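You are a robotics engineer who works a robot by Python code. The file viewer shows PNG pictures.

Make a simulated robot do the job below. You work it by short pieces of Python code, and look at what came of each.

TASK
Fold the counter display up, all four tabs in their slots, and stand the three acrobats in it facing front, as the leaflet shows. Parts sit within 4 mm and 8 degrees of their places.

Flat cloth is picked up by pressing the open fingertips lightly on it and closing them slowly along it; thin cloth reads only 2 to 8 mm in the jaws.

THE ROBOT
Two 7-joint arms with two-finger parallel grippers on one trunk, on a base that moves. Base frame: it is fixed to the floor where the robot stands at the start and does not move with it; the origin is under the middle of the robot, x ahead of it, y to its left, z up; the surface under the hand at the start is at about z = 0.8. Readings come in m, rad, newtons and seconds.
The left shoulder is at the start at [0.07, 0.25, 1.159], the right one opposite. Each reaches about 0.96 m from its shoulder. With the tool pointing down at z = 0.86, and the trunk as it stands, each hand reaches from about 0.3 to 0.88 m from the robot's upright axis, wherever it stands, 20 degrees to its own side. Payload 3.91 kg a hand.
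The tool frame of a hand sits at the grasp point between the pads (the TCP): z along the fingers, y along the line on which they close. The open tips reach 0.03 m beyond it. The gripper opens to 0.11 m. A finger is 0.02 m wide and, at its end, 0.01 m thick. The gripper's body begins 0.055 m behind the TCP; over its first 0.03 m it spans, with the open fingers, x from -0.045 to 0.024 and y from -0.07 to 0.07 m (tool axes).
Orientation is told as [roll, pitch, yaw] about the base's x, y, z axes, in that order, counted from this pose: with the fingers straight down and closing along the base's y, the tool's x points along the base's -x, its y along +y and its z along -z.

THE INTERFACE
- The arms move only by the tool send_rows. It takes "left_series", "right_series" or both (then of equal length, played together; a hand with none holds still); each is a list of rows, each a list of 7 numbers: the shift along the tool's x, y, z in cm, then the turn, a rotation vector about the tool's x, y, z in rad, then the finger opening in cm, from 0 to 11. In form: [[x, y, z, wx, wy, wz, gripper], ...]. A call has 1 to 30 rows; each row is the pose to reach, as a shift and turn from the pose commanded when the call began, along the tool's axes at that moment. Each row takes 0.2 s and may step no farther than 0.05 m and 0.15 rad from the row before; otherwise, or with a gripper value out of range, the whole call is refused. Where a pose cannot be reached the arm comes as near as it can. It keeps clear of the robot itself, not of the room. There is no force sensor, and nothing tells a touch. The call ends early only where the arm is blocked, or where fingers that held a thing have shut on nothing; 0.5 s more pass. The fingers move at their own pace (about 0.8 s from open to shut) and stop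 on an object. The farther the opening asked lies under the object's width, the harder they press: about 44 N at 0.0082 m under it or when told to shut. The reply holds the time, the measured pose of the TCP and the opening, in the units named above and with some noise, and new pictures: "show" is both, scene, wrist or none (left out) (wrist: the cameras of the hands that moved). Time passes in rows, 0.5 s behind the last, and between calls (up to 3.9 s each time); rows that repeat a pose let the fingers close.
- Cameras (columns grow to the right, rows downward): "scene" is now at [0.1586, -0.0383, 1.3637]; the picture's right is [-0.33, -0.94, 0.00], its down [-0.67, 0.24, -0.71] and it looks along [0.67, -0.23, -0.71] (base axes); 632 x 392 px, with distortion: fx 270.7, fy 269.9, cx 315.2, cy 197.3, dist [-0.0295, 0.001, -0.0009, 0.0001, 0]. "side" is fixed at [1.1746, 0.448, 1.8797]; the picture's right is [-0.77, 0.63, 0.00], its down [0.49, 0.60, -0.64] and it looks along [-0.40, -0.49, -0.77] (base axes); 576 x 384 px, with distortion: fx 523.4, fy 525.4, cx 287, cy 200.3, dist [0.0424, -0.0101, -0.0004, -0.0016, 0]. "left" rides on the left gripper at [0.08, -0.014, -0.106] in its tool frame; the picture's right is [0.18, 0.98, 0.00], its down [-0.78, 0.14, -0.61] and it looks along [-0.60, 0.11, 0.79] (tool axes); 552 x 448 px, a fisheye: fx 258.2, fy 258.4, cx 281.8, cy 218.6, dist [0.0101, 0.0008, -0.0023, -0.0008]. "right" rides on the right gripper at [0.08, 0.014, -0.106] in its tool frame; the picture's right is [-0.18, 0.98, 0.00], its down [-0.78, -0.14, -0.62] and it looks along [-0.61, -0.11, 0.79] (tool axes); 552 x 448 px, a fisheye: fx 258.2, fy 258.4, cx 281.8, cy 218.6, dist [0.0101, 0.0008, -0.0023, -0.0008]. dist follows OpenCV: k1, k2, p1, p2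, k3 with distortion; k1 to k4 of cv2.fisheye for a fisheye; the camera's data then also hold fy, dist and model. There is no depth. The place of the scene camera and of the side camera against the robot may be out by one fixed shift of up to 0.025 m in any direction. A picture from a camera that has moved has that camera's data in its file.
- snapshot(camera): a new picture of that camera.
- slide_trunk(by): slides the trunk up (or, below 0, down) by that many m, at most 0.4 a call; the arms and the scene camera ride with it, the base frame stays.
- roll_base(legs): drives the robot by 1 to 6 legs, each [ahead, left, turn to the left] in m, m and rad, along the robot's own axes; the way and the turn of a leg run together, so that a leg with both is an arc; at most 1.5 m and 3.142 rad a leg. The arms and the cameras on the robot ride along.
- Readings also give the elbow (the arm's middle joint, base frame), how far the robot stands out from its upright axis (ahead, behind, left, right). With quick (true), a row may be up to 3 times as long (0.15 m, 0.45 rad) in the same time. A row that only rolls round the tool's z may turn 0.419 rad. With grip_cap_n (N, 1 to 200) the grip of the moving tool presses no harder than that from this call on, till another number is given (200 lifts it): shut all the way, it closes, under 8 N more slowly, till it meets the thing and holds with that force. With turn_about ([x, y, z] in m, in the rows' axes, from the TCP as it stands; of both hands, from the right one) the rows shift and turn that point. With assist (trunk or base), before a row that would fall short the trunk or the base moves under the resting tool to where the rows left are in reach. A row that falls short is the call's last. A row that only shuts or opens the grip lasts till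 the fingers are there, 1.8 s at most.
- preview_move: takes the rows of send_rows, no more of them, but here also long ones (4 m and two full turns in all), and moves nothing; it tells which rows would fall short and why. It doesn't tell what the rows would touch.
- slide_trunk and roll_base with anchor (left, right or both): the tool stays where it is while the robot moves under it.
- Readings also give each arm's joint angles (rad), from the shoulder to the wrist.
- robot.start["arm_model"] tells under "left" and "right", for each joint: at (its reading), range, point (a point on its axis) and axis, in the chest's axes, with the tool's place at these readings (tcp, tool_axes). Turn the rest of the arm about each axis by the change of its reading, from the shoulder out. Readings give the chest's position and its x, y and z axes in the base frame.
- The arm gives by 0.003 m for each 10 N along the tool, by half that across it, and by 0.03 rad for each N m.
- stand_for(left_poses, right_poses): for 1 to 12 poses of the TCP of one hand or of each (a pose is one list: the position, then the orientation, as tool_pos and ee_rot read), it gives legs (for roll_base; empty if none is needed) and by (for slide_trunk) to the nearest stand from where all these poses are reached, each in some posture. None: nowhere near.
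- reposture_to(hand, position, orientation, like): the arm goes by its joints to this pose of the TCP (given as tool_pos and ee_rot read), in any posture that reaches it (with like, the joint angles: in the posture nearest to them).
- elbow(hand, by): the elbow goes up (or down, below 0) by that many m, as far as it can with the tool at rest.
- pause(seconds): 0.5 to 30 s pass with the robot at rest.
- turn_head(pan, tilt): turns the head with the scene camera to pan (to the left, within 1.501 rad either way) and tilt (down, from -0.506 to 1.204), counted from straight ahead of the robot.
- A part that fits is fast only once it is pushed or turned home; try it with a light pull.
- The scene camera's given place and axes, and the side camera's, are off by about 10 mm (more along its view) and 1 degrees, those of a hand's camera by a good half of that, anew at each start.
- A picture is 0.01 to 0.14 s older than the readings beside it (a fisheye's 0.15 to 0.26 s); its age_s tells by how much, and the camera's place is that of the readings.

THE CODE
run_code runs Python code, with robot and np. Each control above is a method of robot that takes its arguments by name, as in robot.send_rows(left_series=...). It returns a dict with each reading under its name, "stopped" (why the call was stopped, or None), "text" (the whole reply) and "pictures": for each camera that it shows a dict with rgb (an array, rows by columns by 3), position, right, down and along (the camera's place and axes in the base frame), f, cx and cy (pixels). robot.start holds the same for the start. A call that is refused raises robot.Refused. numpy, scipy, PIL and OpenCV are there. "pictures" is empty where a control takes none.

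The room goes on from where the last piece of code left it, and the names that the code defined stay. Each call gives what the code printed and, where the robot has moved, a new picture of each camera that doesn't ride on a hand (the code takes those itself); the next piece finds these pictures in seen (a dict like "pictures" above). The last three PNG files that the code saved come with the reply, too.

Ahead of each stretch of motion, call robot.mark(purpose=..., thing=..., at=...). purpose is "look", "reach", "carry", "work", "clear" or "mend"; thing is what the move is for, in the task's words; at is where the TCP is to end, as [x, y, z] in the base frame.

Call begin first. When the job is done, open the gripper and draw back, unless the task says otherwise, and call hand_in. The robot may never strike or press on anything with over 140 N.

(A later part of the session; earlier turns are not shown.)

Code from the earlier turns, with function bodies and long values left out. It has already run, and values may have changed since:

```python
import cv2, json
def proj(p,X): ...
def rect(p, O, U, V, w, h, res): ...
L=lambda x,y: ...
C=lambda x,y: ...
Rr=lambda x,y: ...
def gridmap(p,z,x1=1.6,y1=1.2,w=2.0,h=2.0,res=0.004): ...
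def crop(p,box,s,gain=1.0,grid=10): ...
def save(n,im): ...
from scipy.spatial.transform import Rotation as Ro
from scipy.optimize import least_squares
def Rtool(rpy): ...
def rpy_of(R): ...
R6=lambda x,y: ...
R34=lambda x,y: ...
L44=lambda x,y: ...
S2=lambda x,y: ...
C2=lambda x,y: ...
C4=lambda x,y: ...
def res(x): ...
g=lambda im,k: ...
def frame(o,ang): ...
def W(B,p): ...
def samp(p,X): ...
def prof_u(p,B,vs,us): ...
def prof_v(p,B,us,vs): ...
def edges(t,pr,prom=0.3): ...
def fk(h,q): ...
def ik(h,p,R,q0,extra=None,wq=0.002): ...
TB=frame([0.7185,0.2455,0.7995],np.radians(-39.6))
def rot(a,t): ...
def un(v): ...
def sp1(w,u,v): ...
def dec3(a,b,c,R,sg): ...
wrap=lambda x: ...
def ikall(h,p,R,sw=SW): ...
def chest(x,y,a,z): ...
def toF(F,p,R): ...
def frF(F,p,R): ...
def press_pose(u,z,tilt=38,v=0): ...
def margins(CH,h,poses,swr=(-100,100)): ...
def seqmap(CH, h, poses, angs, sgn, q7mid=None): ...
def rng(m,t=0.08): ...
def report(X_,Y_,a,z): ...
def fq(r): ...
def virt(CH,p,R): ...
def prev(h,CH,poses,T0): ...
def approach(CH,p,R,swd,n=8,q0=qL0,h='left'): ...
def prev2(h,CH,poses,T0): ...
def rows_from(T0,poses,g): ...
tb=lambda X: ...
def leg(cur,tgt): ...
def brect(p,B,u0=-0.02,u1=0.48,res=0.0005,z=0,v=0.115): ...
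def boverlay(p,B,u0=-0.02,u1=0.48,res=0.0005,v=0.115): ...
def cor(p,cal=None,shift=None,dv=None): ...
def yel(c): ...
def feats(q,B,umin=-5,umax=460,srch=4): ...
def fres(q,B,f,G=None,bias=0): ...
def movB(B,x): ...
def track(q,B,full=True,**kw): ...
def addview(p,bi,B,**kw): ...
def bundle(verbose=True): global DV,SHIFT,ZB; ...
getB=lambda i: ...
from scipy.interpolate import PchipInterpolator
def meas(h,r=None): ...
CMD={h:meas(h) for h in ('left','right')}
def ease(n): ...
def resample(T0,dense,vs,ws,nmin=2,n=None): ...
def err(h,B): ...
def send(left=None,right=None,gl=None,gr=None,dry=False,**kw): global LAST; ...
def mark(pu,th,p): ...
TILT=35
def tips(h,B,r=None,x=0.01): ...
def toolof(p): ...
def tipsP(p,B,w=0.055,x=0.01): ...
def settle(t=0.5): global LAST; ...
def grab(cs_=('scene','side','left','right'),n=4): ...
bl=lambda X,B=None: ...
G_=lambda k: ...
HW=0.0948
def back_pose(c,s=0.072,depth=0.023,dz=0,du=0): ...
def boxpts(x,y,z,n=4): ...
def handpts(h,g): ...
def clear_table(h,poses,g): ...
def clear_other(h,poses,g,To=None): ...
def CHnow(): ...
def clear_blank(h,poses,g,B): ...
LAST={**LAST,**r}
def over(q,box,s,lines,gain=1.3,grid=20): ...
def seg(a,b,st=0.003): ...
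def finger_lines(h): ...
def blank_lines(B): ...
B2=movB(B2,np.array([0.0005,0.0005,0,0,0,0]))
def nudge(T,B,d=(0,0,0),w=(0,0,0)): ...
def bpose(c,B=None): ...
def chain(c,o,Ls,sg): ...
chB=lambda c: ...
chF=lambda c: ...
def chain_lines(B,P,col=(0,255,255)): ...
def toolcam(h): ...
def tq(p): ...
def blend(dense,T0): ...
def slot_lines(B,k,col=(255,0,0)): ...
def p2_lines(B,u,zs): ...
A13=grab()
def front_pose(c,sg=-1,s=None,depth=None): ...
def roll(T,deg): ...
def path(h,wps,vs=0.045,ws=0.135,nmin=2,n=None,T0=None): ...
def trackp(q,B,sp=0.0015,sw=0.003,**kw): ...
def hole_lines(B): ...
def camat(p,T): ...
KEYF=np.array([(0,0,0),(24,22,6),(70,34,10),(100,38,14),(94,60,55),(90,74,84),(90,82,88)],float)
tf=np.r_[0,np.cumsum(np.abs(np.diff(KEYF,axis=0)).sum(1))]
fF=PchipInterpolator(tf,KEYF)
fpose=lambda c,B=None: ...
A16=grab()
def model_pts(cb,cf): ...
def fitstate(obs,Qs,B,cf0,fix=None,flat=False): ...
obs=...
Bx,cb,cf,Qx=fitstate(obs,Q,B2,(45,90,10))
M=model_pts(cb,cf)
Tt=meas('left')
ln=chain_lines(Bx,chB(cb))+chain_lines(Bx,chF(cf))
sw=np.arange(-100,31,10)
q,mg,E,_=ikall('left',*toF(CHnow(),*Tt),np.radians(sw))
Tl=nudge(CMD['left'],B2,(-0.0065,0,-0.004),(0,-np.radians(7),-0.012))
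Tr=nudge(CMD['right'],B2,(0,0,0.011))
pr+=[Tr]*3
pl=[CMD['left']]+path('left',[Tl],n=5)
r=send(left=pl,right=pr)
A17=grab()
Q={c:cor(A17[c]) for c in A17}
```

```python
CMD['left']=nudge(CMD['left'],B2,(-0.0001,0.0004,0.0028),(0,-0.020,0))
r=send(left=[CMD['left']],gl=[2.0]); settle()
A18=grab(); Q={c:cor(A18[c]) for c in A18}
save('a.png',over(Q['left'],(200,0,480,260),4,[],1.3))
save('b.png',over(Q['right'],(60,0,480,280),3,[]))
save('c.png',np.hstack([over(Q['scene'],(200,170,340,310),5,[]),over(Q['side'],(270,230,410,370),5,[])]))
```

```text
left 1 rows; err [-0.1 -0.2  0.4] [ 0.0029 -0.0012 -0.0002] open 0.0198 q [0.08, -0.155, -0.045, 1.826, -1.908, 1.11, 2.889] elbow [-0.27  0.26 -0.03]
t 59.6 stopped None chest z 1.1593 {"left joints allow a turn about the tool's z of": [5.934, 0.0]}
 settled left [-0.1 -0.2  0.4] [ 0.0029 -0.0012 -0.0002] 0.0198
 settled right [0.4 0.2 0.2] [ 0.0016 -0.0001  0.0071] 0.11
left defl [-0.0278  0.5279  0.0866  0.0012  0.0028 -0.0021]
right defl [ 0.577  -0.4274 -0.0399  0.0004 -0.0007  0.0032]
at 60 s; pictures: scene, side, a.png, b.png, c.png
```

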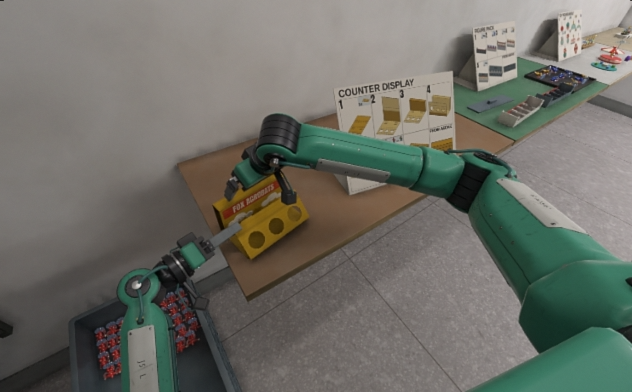

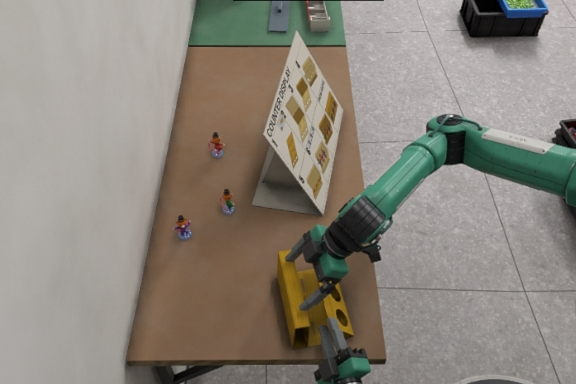

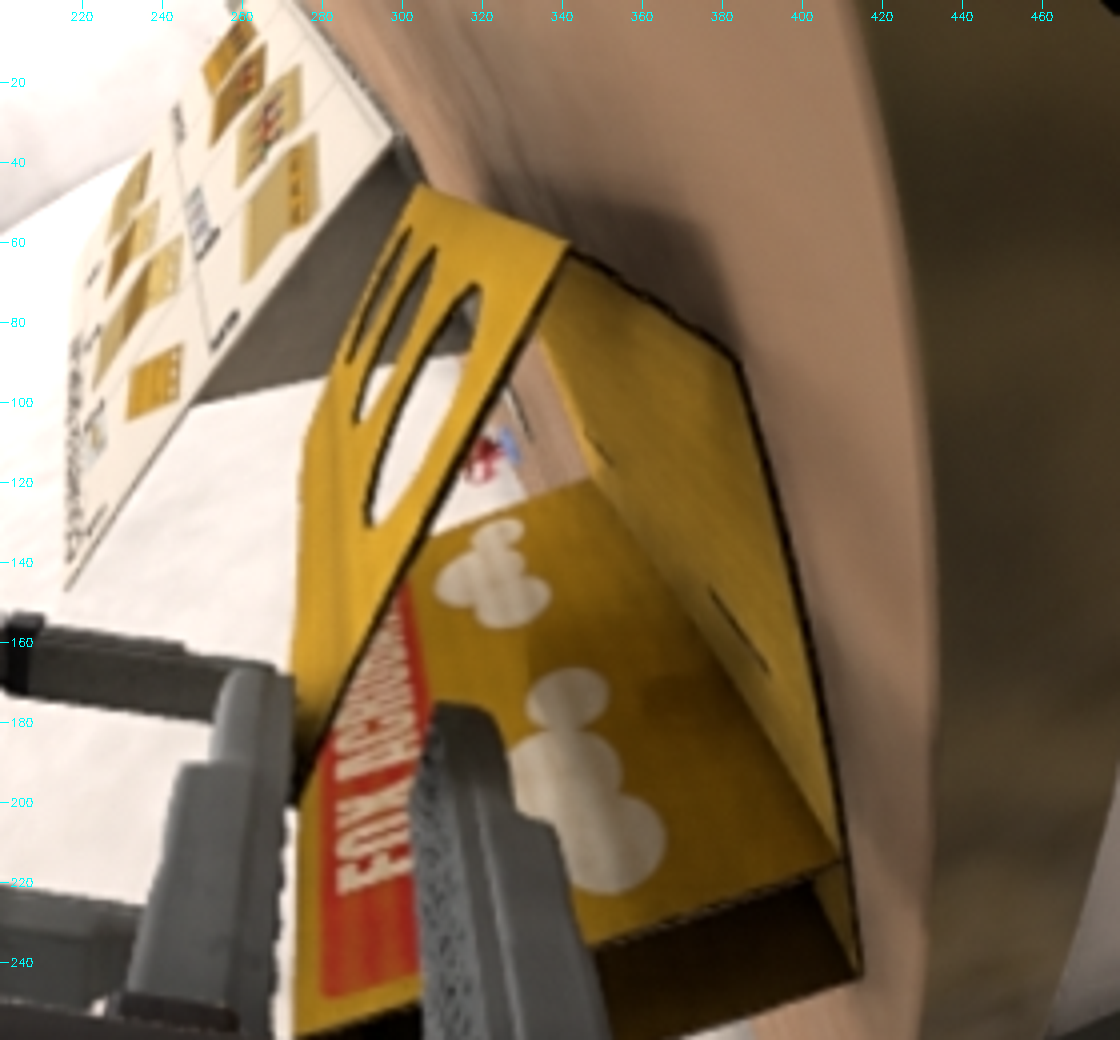

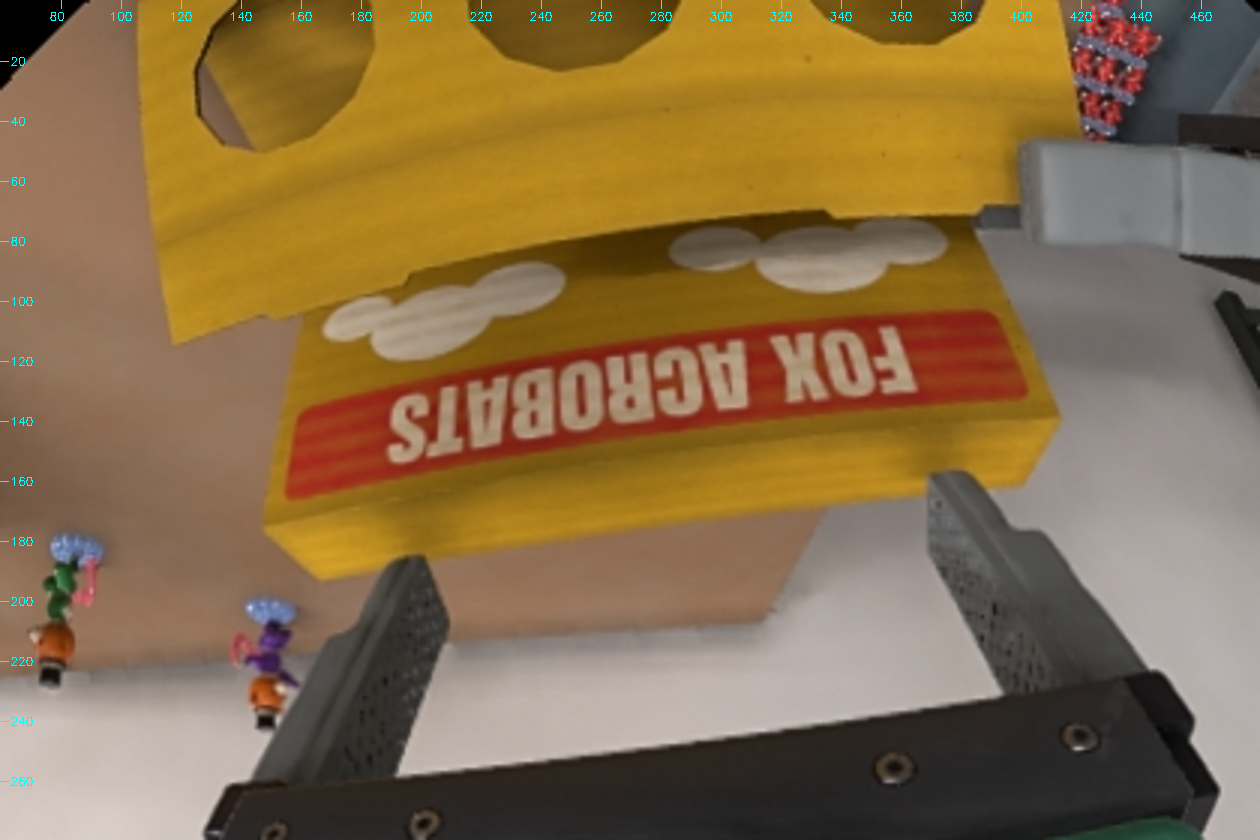

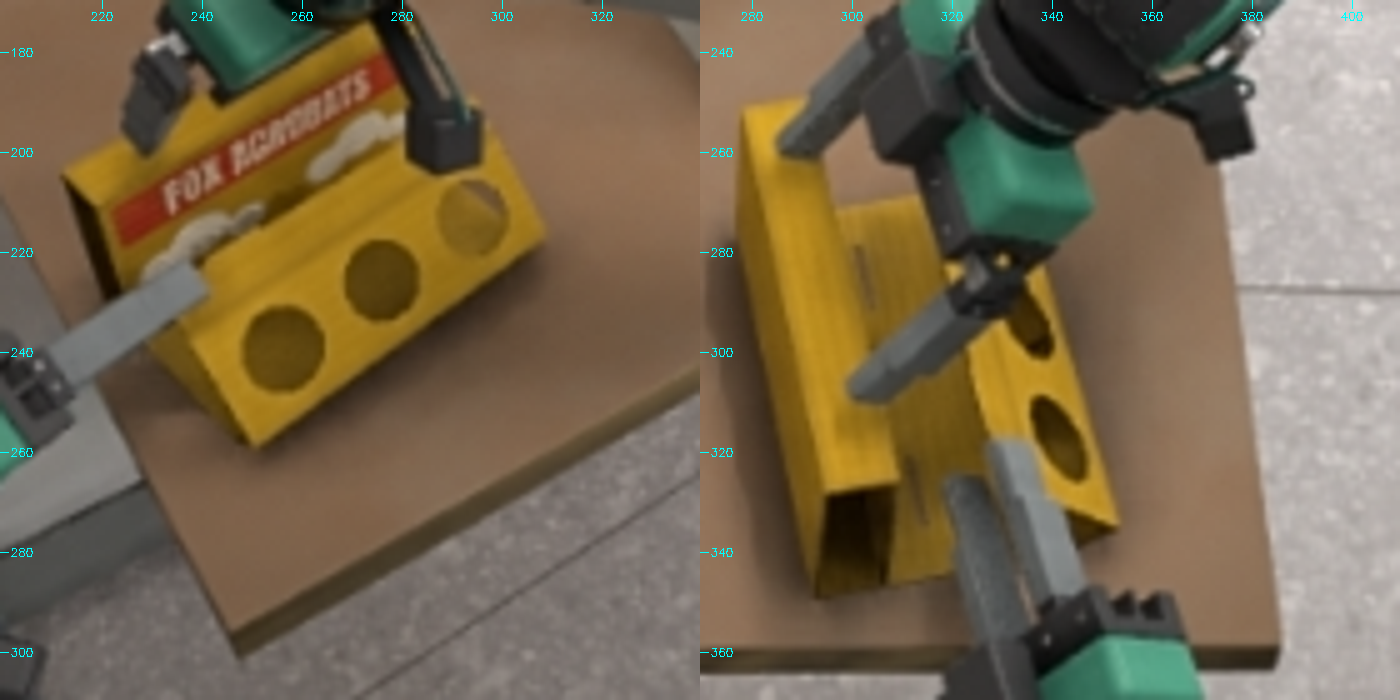

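```python
obs=[('left','c5',1,(341.4,61.5)),('left','c4',1,(383.2,90.2)),('left','c1',1,(414.2,242.6)),('left','f2',1,(409.9,214.6)),('left','c5',-1,(304.8,46.1)),('left','f2',-1,(347.1,119.6)),('left','f4',1,(273.6,200.8)),
('right','c3',-1,(147.7,175.6)),('right','c3',1,(413,139.6)),('right','c2',-1,(165.7,191.8)),('right','c2',1,(401,160.6)),('right','f4',-1,(117.6,114.3)),
('side','c2',-1,(278.1,250.8)),('side','c2',1,(293.7,328.4)),('side','c3',1,(308.8,326)),('side','c1',1,(292.9,349.2)),('side','c5',1,(353.1,334.6)),('scene','c2',1,(212.2,204.4)),('scene','c5',-1,(308.8,216.2)),('scene','c5',1,(250.8,259.2))]
Bx,cb,cf,Qx=fitstate(obs,Q,B2,(40,100,3))
B3,cb,cf,Qx=fitstate(obs,Q,B2,(40,100,3),flat=True)
M=model_pts(cb,cf); Tt=meas('left')
for k in ('c5','c6','f4'): print('tool',k,bl(W(B3,M[k]+[0,HW,0]),Tt).round(1),bl(W(B3,M[k]-[0,HW,0]),Tt).round(1))
print(tips('right',B3))
def flatB(B): 
    a=np.arctan2(B[1][1,0],B[1][0,0]); F=frame([0,0,0],a); c=W(B,[0.16,0,0]); c[2]=B2[0][2]; return (c-F[1]@[0.16,0,0],F[1])
B3=flatB(B3)
print(clear_table('left',[fpose(c,B3) for c in [(60,90,0),(80,85,45),(90,80,80),(90,90,90)]],0.2), bl(TB[0],B3),tb(W(B3,[[0.107,HW,0],[0.223,HW,0]])))
def flip(q): q=np.array(q); q[4]=wrap(q[4]+np.pi); q[5]*=-1; q[6]=wrap(q[6]+np.pi); return q
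for c,dp in [((30,90,0),-0.04),((30,90,0),0.017),((80,85,45),0.017),((90,90,90),0.017),((90,90,90),-0.03)]:
    q,mg,E,_=ikall('left',*toF(CHnow(),*frF(B3,*front_pose(c,depth=dp))),np.radians([-85,-70])); print(c,flip(q[0]).round(2),flip(q[1]).round(2))
```

```text
base move [ 9.5 -1.1 -0.3] [-0.01  0.35 -2.8 ] wall 92.5 front [36.2 93.9  5.8]
[ 1.   0.6 -1.  -1.3  0.6 -0.2 -0.   0.9 -0.5 -0.   0.6  0.2 -0.2  0.3 -0.5  0.6  0.2  0.3  0.1 -0.  -0.4 -0.2  0.2 -0.3 -0.3  0.2  0.9 -0.3 -0.1 -0.5 -0.5
  0.   0.   0.5 -0.1 -0.2  0.4  0.2 -0.1 -0.2]
{'scene': array([ 0. , -0.1,  0.1]), 'side': array([-0.1, -0.1,  0. ]), 'left': array([ 0.1,  1.2, -0.9]), 'right': array([ 0. , -1. ,  0.8])}
base move [ 9.5 -1.1 -0.1] [-0.    0.02 -2.76] wall 92.2 front [37.1 94.3  2.4]
[ 1.2  0.7 -0.7 -1.7  0.1 -0.1 -0.3  0.9 -0.3  0.1  0.5  0.3 -0.3  0.3 -0.6  0.6  0.2  0.2  0.   0.2 -0.3 -0.1  0.3 -0.4 -0.3  0.2  0.9 -0.4 -0.1 -0.5 -0.5
  0.  -0.   0.6 -0.1 -0.2  0.4  0.2 -0.1 -0.2]
{'scene': array([ 0.1, -0.1,  0.2]), 'side': array([-0.1, -0.1,  0. ]), 'left': array([ 0.1,  1.2, -0.8]), 'right': array([-0. , -1. ,  1.2])}
tool c5 [79.3 10.1 12.4] [ 84.4   5.4 201.9]
tool c6 [19.2 -3.2 13.7] [ 24.3  -7.9 203.1]
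tool f4 [-3.2 -7.2 14.2] [  1.8 -11.9 203.6]
[[194.3 -51.5 109.9]
 [188.2  58.3 110. ]]
[36. 12.  7.  0.] [ 32.0132 149.5507  -1.8137] [[ 0.0841 -0.0394  0.0018]
 [ 0.1979 -0.0171  0.0018]]
(30, 90, 0) [ 0.01  0.07 -0.12  1.94  1.4  -1.02 -0.61] [ 0.05  0.27 -0.29  1.94  1.52 -0.8  -0.58]
(30, 90, 0) [ 0.09  0.05 -0.24  1.86  1.35 -0.91 -0.58] [ 0.16  0.24 -0.42  1.86  1.46 -0.7  -0.53]
(80, 85, 45) [ 0.16  0.04 -0.18  1.66  1.47 -0.95  0.81] [ 0.21  0.22 -0.37  1.66  1.64 -0.75  0.81]
(90, 90, 90) [ 0.14  0.04 -0.19  1.62  1.51 -0.94  1.79] [ 0.19  0.22 -0.38  1.62  1.69 -0.74  1.78]
(90, 90, 90) [ 0.08  0.06 -0.09  1.69  1.53 -1.03  1.79] [ 0.11  0.25 -0.28  1.69  1.7  -0.83  1.78]
at 60 s; pictures: none, as the robot has not moved
```

```python
BC=B3
CMD['right']=nudge(CMD['right'],B3,(0.0002,0.0004,0.0002),(0,0,0.004))
Tr=frF(B3,*press_pose(0.200,0.0972,TILT))
pr=path('right',[nudge(Tr,B3,(0,0,0.008)),Tr],n=6)
T1=(W(CMD['left'],[0,-0.012,0]),roll(CMD['left'],10)[1]); T2=nudge(roll(T1,10),B3,(-0.012,0.075,0.02))
pl=[CMD['left']]*3+path('left',[T1,nudge(T1,B3,(0,0.025,0.002)),T2],n=11)
pr+=[Tr]*(len(pl)-len(pr))
mark('mend','counter display front flap',T2[0])
r=send(left=pl,right=pr,gl=[2,2,2,3]+[4]*10); settle()
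A19=grab(); Q={c:cor(A19[c]) for c in A19}
ln=chain_lines(B3,chB((90,90,90)))
save('a.png',over(Q['left'],(200,0,480,260),4,ln,1.3))
save('b.png',over(Q['right'],(60,0,480,280),3,ln))
save('c.png',np.hstack([over(Q['scene'],(200,170,340,310),5,ln),over(Q['side'],(270,230,410,370),5,ln)]))
```

```text
left 14 rows; err [-0.8  0.5  1. ] [ 0.0038  0.003  -0.0017] open 0.0397 q [-0.012, -0.033, 0.002, 2.032, -1.826, 1.155, 2.655] elbow [-0.29  0.32 -0.04]
right 14 rows; err [-0.5 -1.6  4.5] [-0.0016 -0.0051 -0.0029] open 0.1099 q [1.187, 0.55, -1.262, 1.801, -2.283, 1.276, -2.389] elbow [-0.16 -0.42  0.23]
t 63.2 stopped None chest z 1.1581 {"left joints allow a turn about the tool's z of": [5.585, -0.349], "right joints allow a turn about the tool's z of": [5.934, -1.396]}
 settled left [-0.7 -0.   0.8] [ 0.0027  0.003  -0.0034] 0.0397
 settled right [-0.5 -1.6  4.5] [-0.     -0.0051 -0.0018] 0.1099
left defl [ 0.7424 -0.1373  1.6406  0.0001  0.0032 -0.0007]
right defl [-1.3676 -1.2353  2.1388  0.0006 -0.001   0.0013]
at 64 s; pictures: scene, side, a.png, b.png, c.png
```

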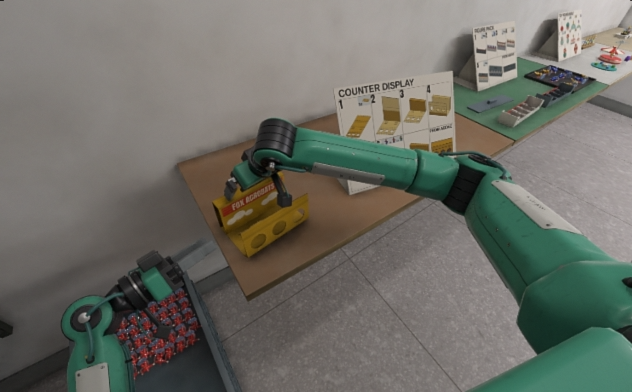

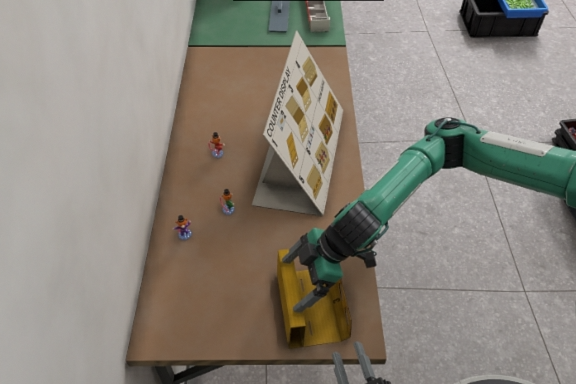

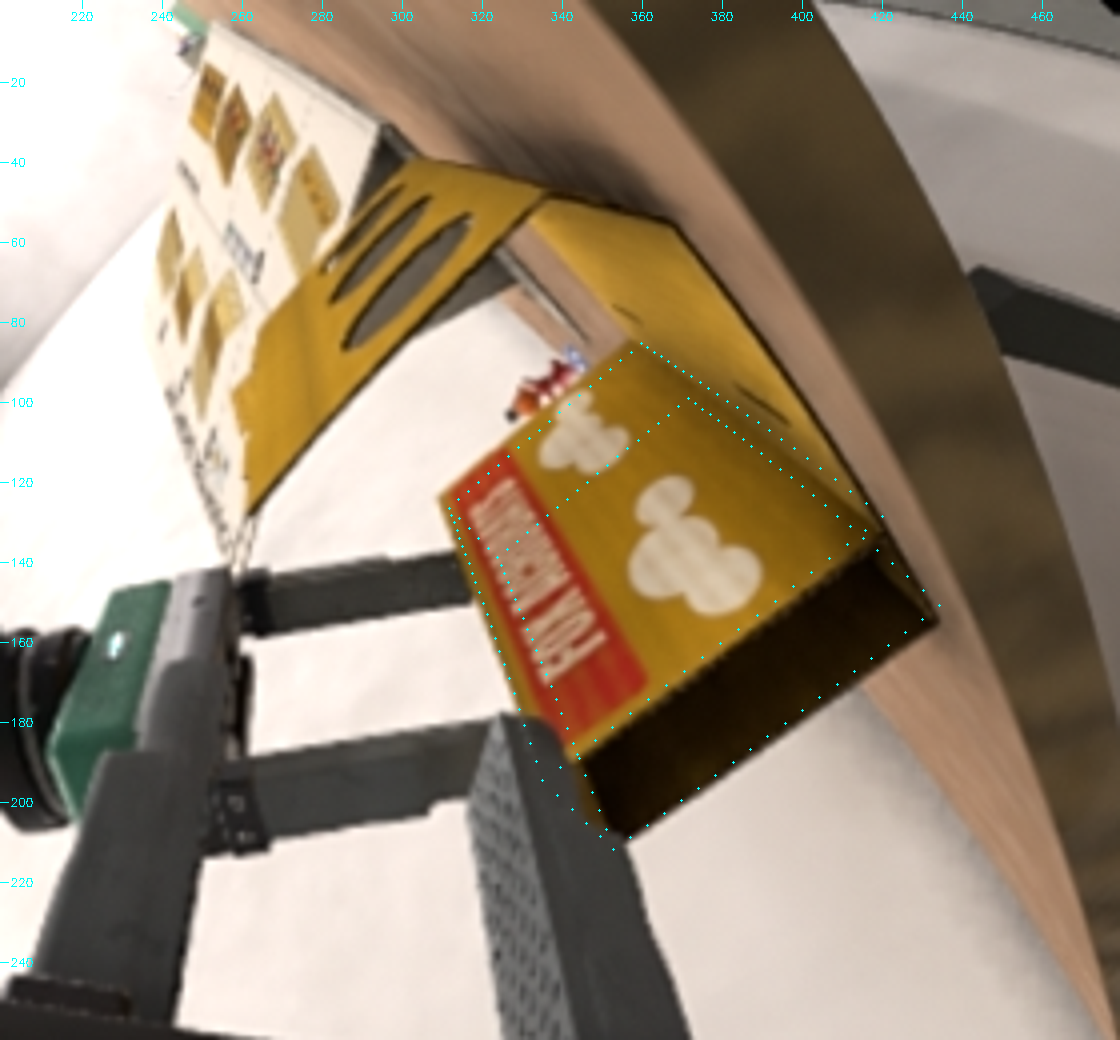

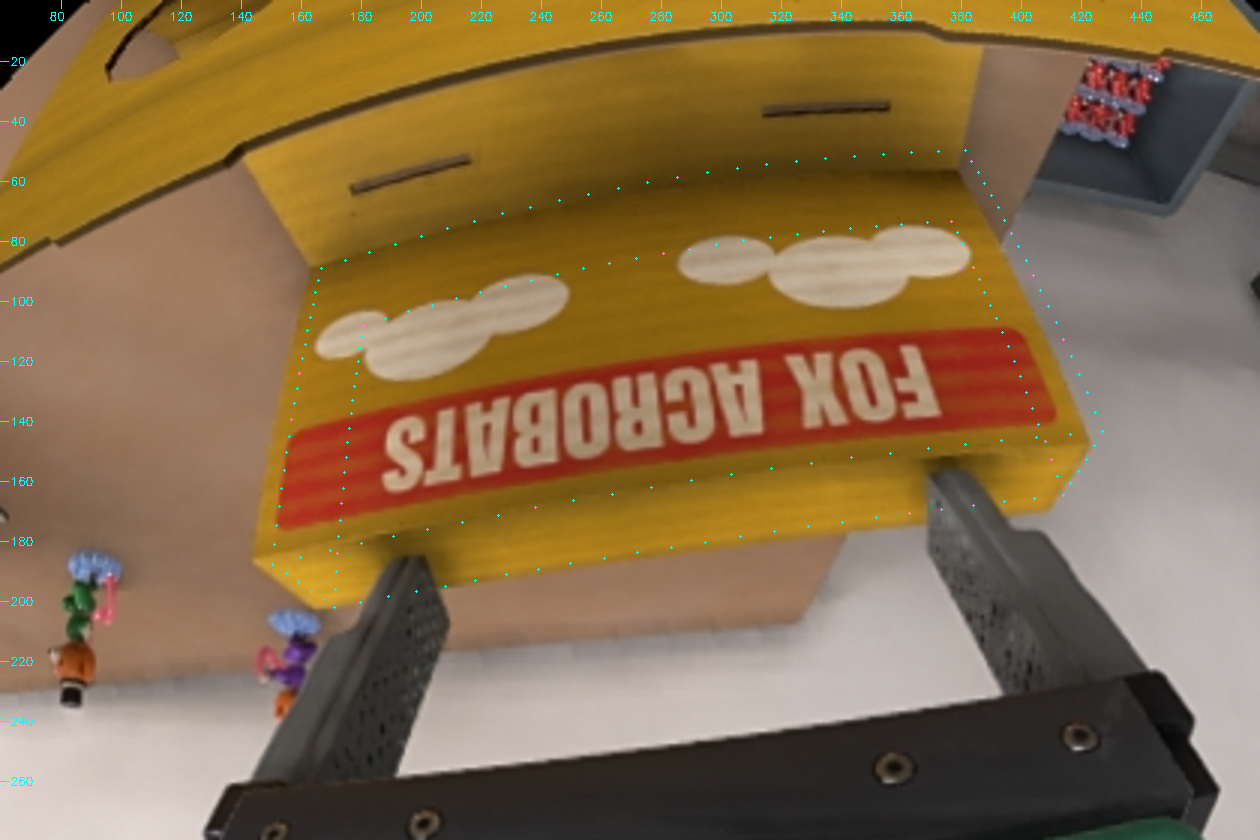

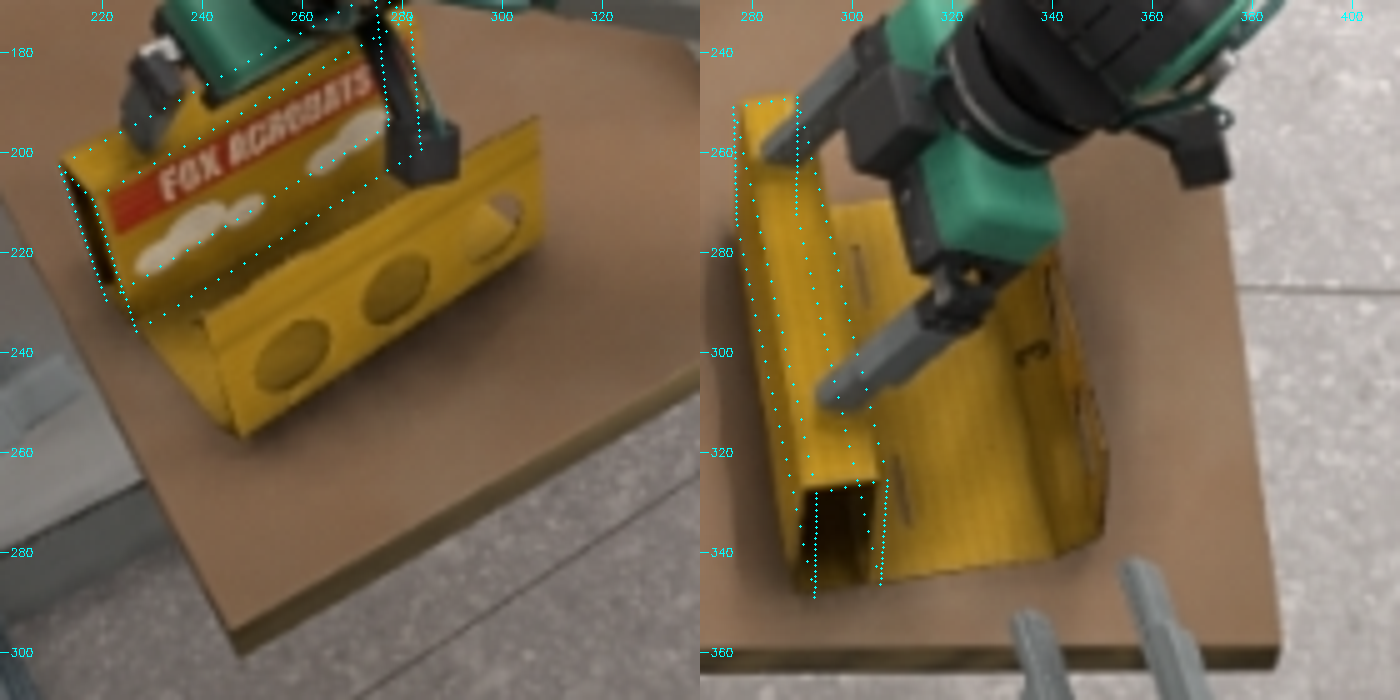

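```python
obs=[('left','c5',1,(336.4,47.8)),('left','c4',1,(367.2,55)),('left','c1',1,(433.5,154.8)),('left','f2',1,(420.2,133.6)),('left','c5',-1,(302.6,39.2)),('left','f2',-1,(356.9,84.5)),('left','f4',1,(261.9,128.6)),('left','c3',-1,(309.8,123.9)),('left','c3',1,(342.9,189.6)),
('right','c3',-1,(144.5,186.8)),('right','c3',1,(422.5,147.2)),('right','c2',-1,(164.7,201.8)),('right','c2',1,(409,169)),('right','f2',-1,(163.7,89.3)),('right','f2',1,(379.3,57.3)),
('side','c2',-1,(278.3,250)),('side','c2',1,(290.3,327)),('side','c3',1,(304.8,325.2)),('side','c4',1,(341.2,341.6))]
B4,cb,cf,Qx=fitstate(obs,Q,B3,(28,75,3),flat=True); B4=flatB(B4); BC=B4; CF0=cf
print(tips('right',B4),tb(W(B4,[[0.107,HW,0],[0.223,HW,0]])))
Tw=frF(B4,*front_pose(cf,depth=-0.06)); Tw=nudge(Tw,B4,(0,0,0.005))
q,mg,E,_=ikall('left',*toF(CHnow(),*Tw),np.radians([-82])); q=flip(q[0]); q0=np.array(LAST['left_joint angles']); print(q0,q)
ap=[frF(CHnow(),*fk('left',q0+(q-q0)*t)[:2]) for t in np.linspace(0,1,21)]
print(clear_table('left',ap,4)); print([bl(W(T,handpts('left',4)))[:,1].min().round() for T in ap]); print(bl([T[0] for T in ap]).round()[::2])
```

```text
base move [ 3.2 -2.   0.1] [-0.02  0.03 -2.81] wall 91.7 front [40.8 52.7 -0.1]
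[ 1.4  1.1  0.7 -1.   0.2 -2.   0.7 -1.3  1.1  0.1  1.  -0.5  0.7 -1.  -0.3 -0.2 -5.4  4.6  0.1 -0.2  0.2  1.1 -0.1 -0.2 -0.3 -0.3  0.1 -0.2 -1.  -0.5 -0.1
 -0.2  0.1  0.2 -0.2  0.1  0.1 -0.5]
{'scene': array([ 0., -0., -0.]), 'side': array([ 0.1, -0.3,  0.2]), 'left': array([-0.4,  2.1, -0.1]), 'right': array([ 0.4, -1.8, -0.7])}
[[199.  -52.2 101.7]
 [193.8  57.6 101.7]] [[ 0.0918 -0.0378  0.0018]
 [ 0.2066 -0.0212  0.0018]]
[-0.01  -0.035  0.002  2.03  -1.824  1.155  2.655] [-0.0098  0.1153 -0.1114  2.0185  1.4394 -1.0602 -1.0215]
[ 80. 119. 117. 118. 123. 131. 139. 143. 145. 145. 143. 138. 133. 129. 127. 126. 103.  86.  77.  77.  84.]
[np.float64(155.0), np.float64(159.0), np.float64(167.0), np.float64(179.0), np.float64(194.0), np.float64(210.0), np.float64(226.0), np.float64(235.0), np.float64(239.0), np.float64(243.0), np.float64(246.0), np.float64(249.0), np.float64(246.0), np.float64(233.0), np.float64(216.0), np.float64(199.0), np.float64(182.0), np.float64(168.0), np.float64(158.0), np.float64(153.0), np.float64(155.0)]
[[111. 187. 100.]
 [124. 199. 162.]
 [148. 228. 205.]
 [180. 261. 224.]
 [215. 287. 216.]
 [243. 297. 186.]
 [255. 286. 146.]
 [245. 259. 108.]
 [211. 225.  83.]
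 [157. 197.  78.]
 [ 94. 185.  93.]]
at 64 s; pictures: none, as the robot has not moved
```

```python
obs=[o for o in obs if o[:3]!=('left','c3',1)]
B4,cb,cf,Qx=fitstate(obs,Q,B3,(28,75,3),flat=True); B4=flatB(B4); BC=B4; CF0=cf
Tw=frF(B4,*front_pose(cf,depth=-0.045))
q,mg,E,_=ikall('left',*toF(CHnow(),*Tw),np.radians([-82])); q=flip(q[0]); print(q)
mark('mend','counter display front flap',frF(B4,*front_pose(cf))[0])
r=robot.reposture_to(hand='left',position=[float(v) for v in Tw[0]],orientation=[float(v) for v in rpy_of(Tw[1])],like=[float(v) for v in q]); print(r['stopped'],r['left_joint angles'],r['t']); LAST={**LAST,**r}
CMD['left']=Tw; settle()
A20=grab(); Q={c:cor(A20[c]) for c in A20}
ln=chain_lines(B4,chB(cb))+chain_lines(B4,chF(cf))
save('a.png',over(Q['left'],(240,20,500,280),4.4,ln,1.3))
save('b.png',over(Q['right'],(20,0,500,280),2.8,ln))
save('c.png',np.hstack([over(Q['scene'],(200,170,340,310),5,ln),over(Q['side'],(270,230,410,370),5,ln)]))
```

```text
base move [ 2.8 -0.6  0.2] [ 0.01 -0.   -2.74] wall 91.7 front [38.6 58.2 -9. ]
[ 0.3  0.2 -0.1 -0.6  0.  -0.2  0.4  0.2  0.5 -0.3  0.7  0.1 -0.   0.  -1.2  0.5  0.1 -0.2  0.4  1.  -0.1 -0.2 -0.1 -0.3  0.2 -0.1 -0.9 -0.5 -0.2 -0.1  0.2
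  0.3 -0.1  0.1  0.1 -0.5]
{'scene': array([ 0., -0.,  0.]), 'side': array([-0. , -0.1,  0.1]), 'left': array([ 0.1,  0.7, -1.2]), 'right': array([-0.1, -0.6, -0.6])}
[ 0.005   0.1137 -0.146   1.9896  1.4309 -1.0274 -1.1299]
None [0.271, 0.677, -0.719, 2.005, 1.899, -0.367, -1.222] 69.0
 settled left [-0.5 -0.2  1.3] [-0.0016  0.0021  0.0036] 0.0397
 settled right [-0.2 -1.2  4.5] [ 0.0002 -0.0051 -0.0018] 0.1099
left defl [1.1437 0.5598 0.4417 0.0005 0.0018 0.0034]
right defl [-1.2714 -1.3107  2.1518  0.0007 -0.0019  0.0012]
at 69 s; pictures: scene, side, a.png, b.png, c.png
```

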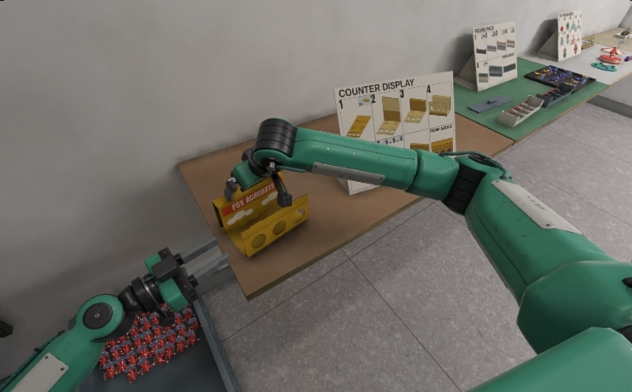

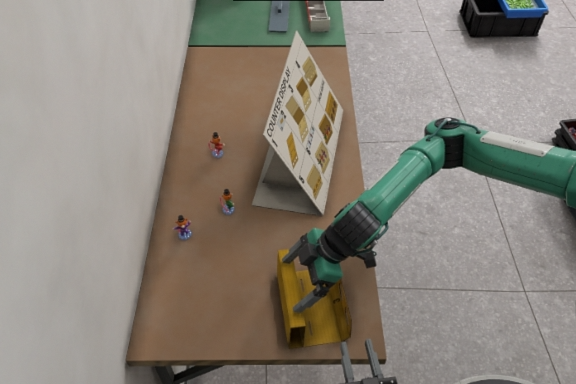

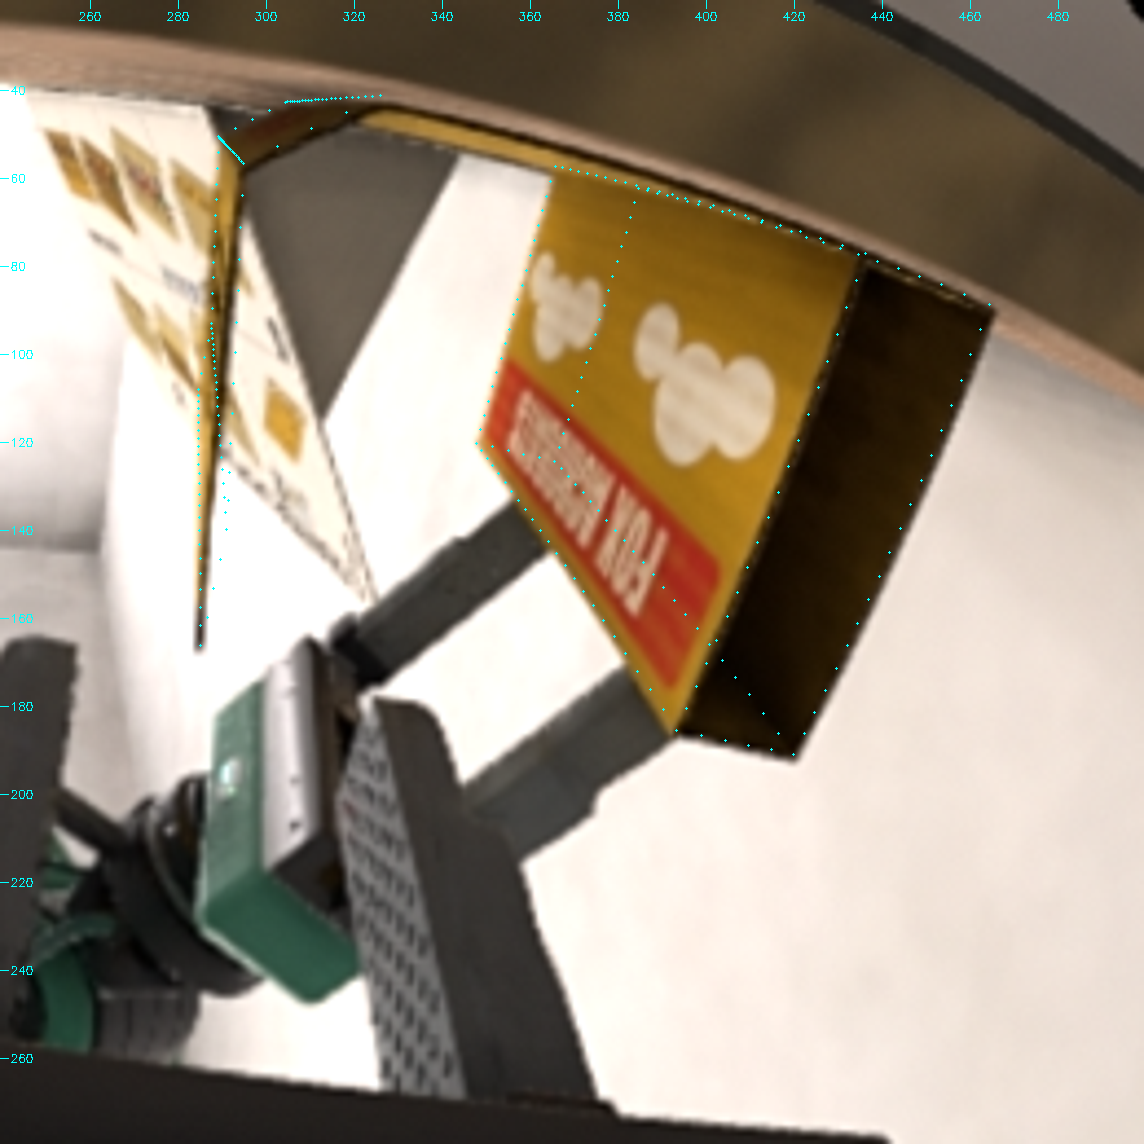

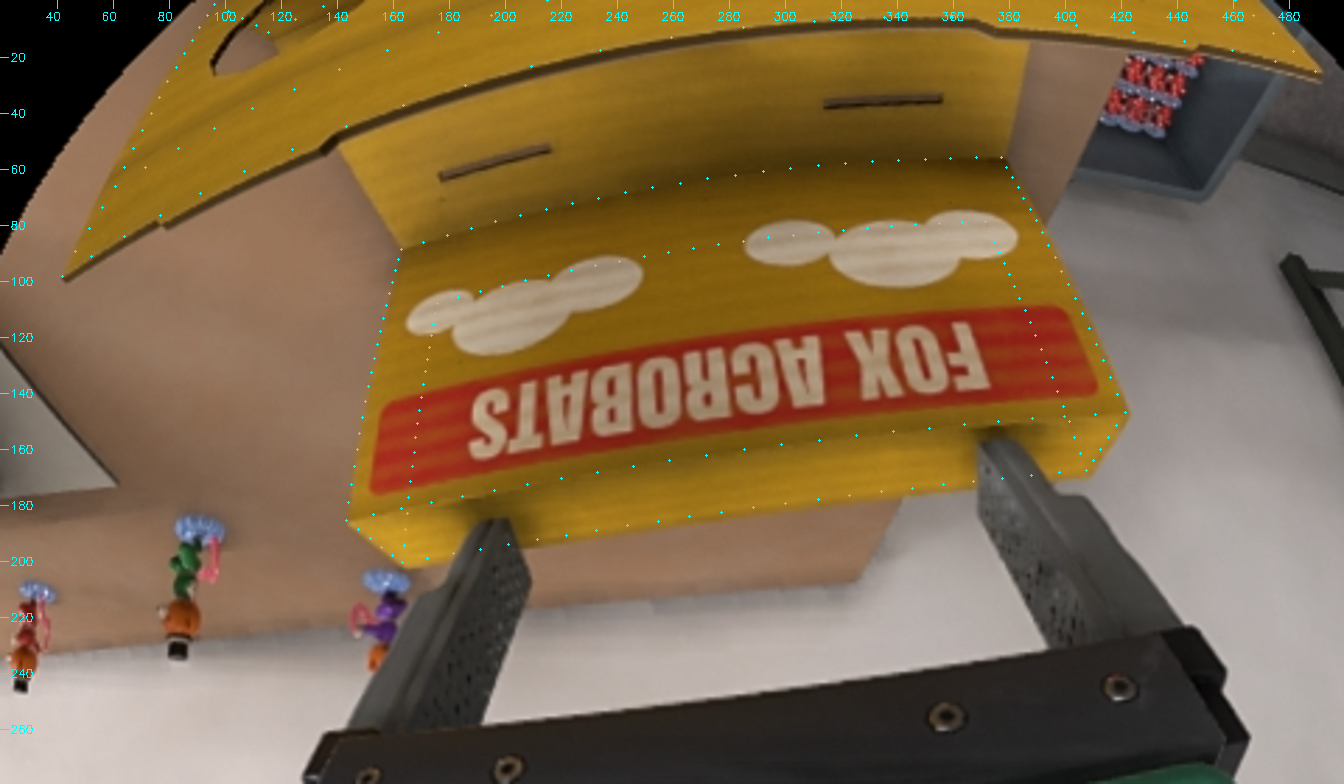

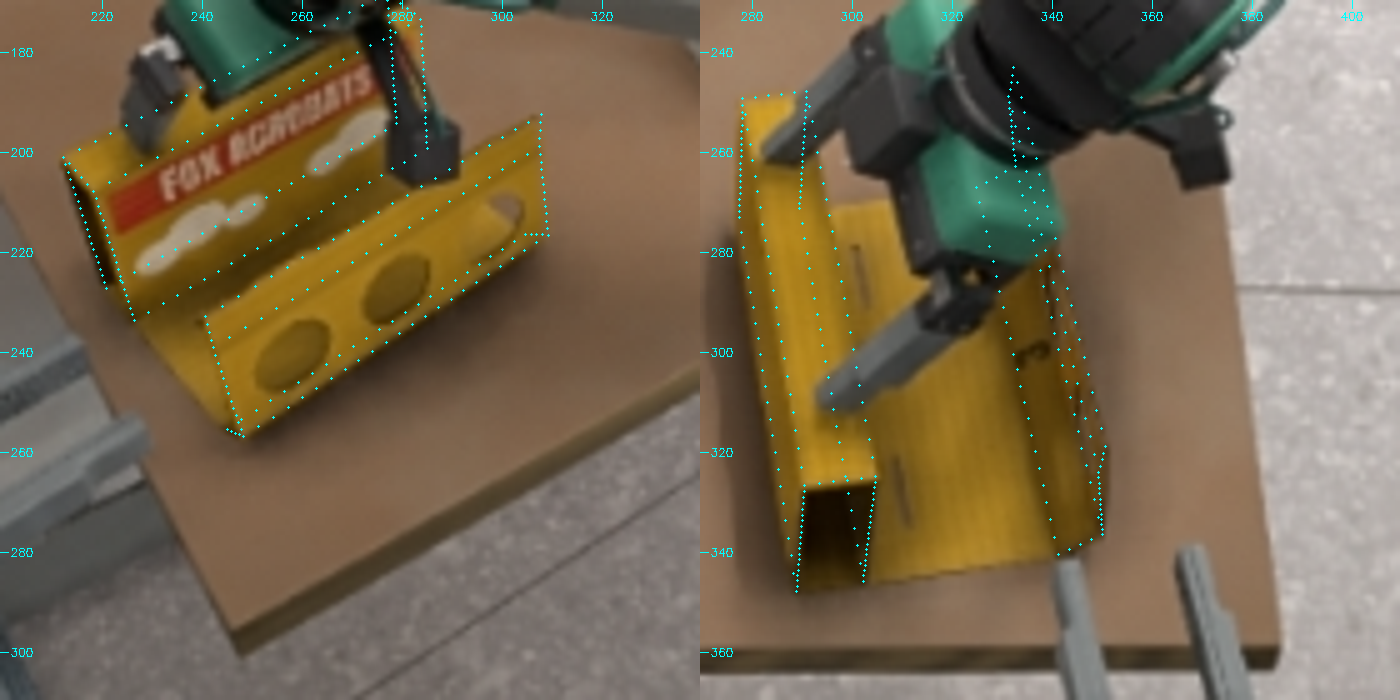

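```python
def profile(q,B,v=HW,u0=0.07,u1=0.24,z0=-0.01,z1=0.115,res=0.00014,gain=1.5,marks=()):
    im=np.clip(rect(q,W(B,[u0,v,z1]),B[1][:,0],-B[1][:,2],u1-u0,z1-z0,res)*gain,0,255).astype(np.uint8).copy()
    for u in np.arange(np.ceil(u0*100)/100,u1,0.01):
        c=int(round((u-u0)/res)); cv2.putText(im,'%d'%round(u*1000),(c-10,12),0,0.4,(255,0,0))
        for z in np.arange(np.ceil(z0*100)/100,z1,0.01):
            rr=int(round((z1-z)/res)); cv2.drawMarker(im,(c,rr),(0,160,255),cv2.MARKER_CROSS,5); cv2.putText(im,'%d'%round(z*1000),(0,rr),0,0.4,(255,0,0))
    for P in marks:
        for p in P: cv2.circle(im,(int(round((p[0]-u0)/res)),int(round((z1-p[2])/res))),2,(255,0,0),-1)
    return im
ql=camat(A20['left'],nudge(CMD['left'],B4,(-0.001,-0.0005,0.001),(-0.0018,0.001,0.002)))
save('a.png',profile(ql,B4,marks=[chB((90,90,90))]))
save('b.png',profile(ql,B4,-HW,marks=[chB((90,90,90))]))
save('c.png',profile(cor(A13['left']),B2,marks=[chB((90,90,90))],gain=3))
```

```text
at 69 s; pictures: a.png, b.png, c.png
```

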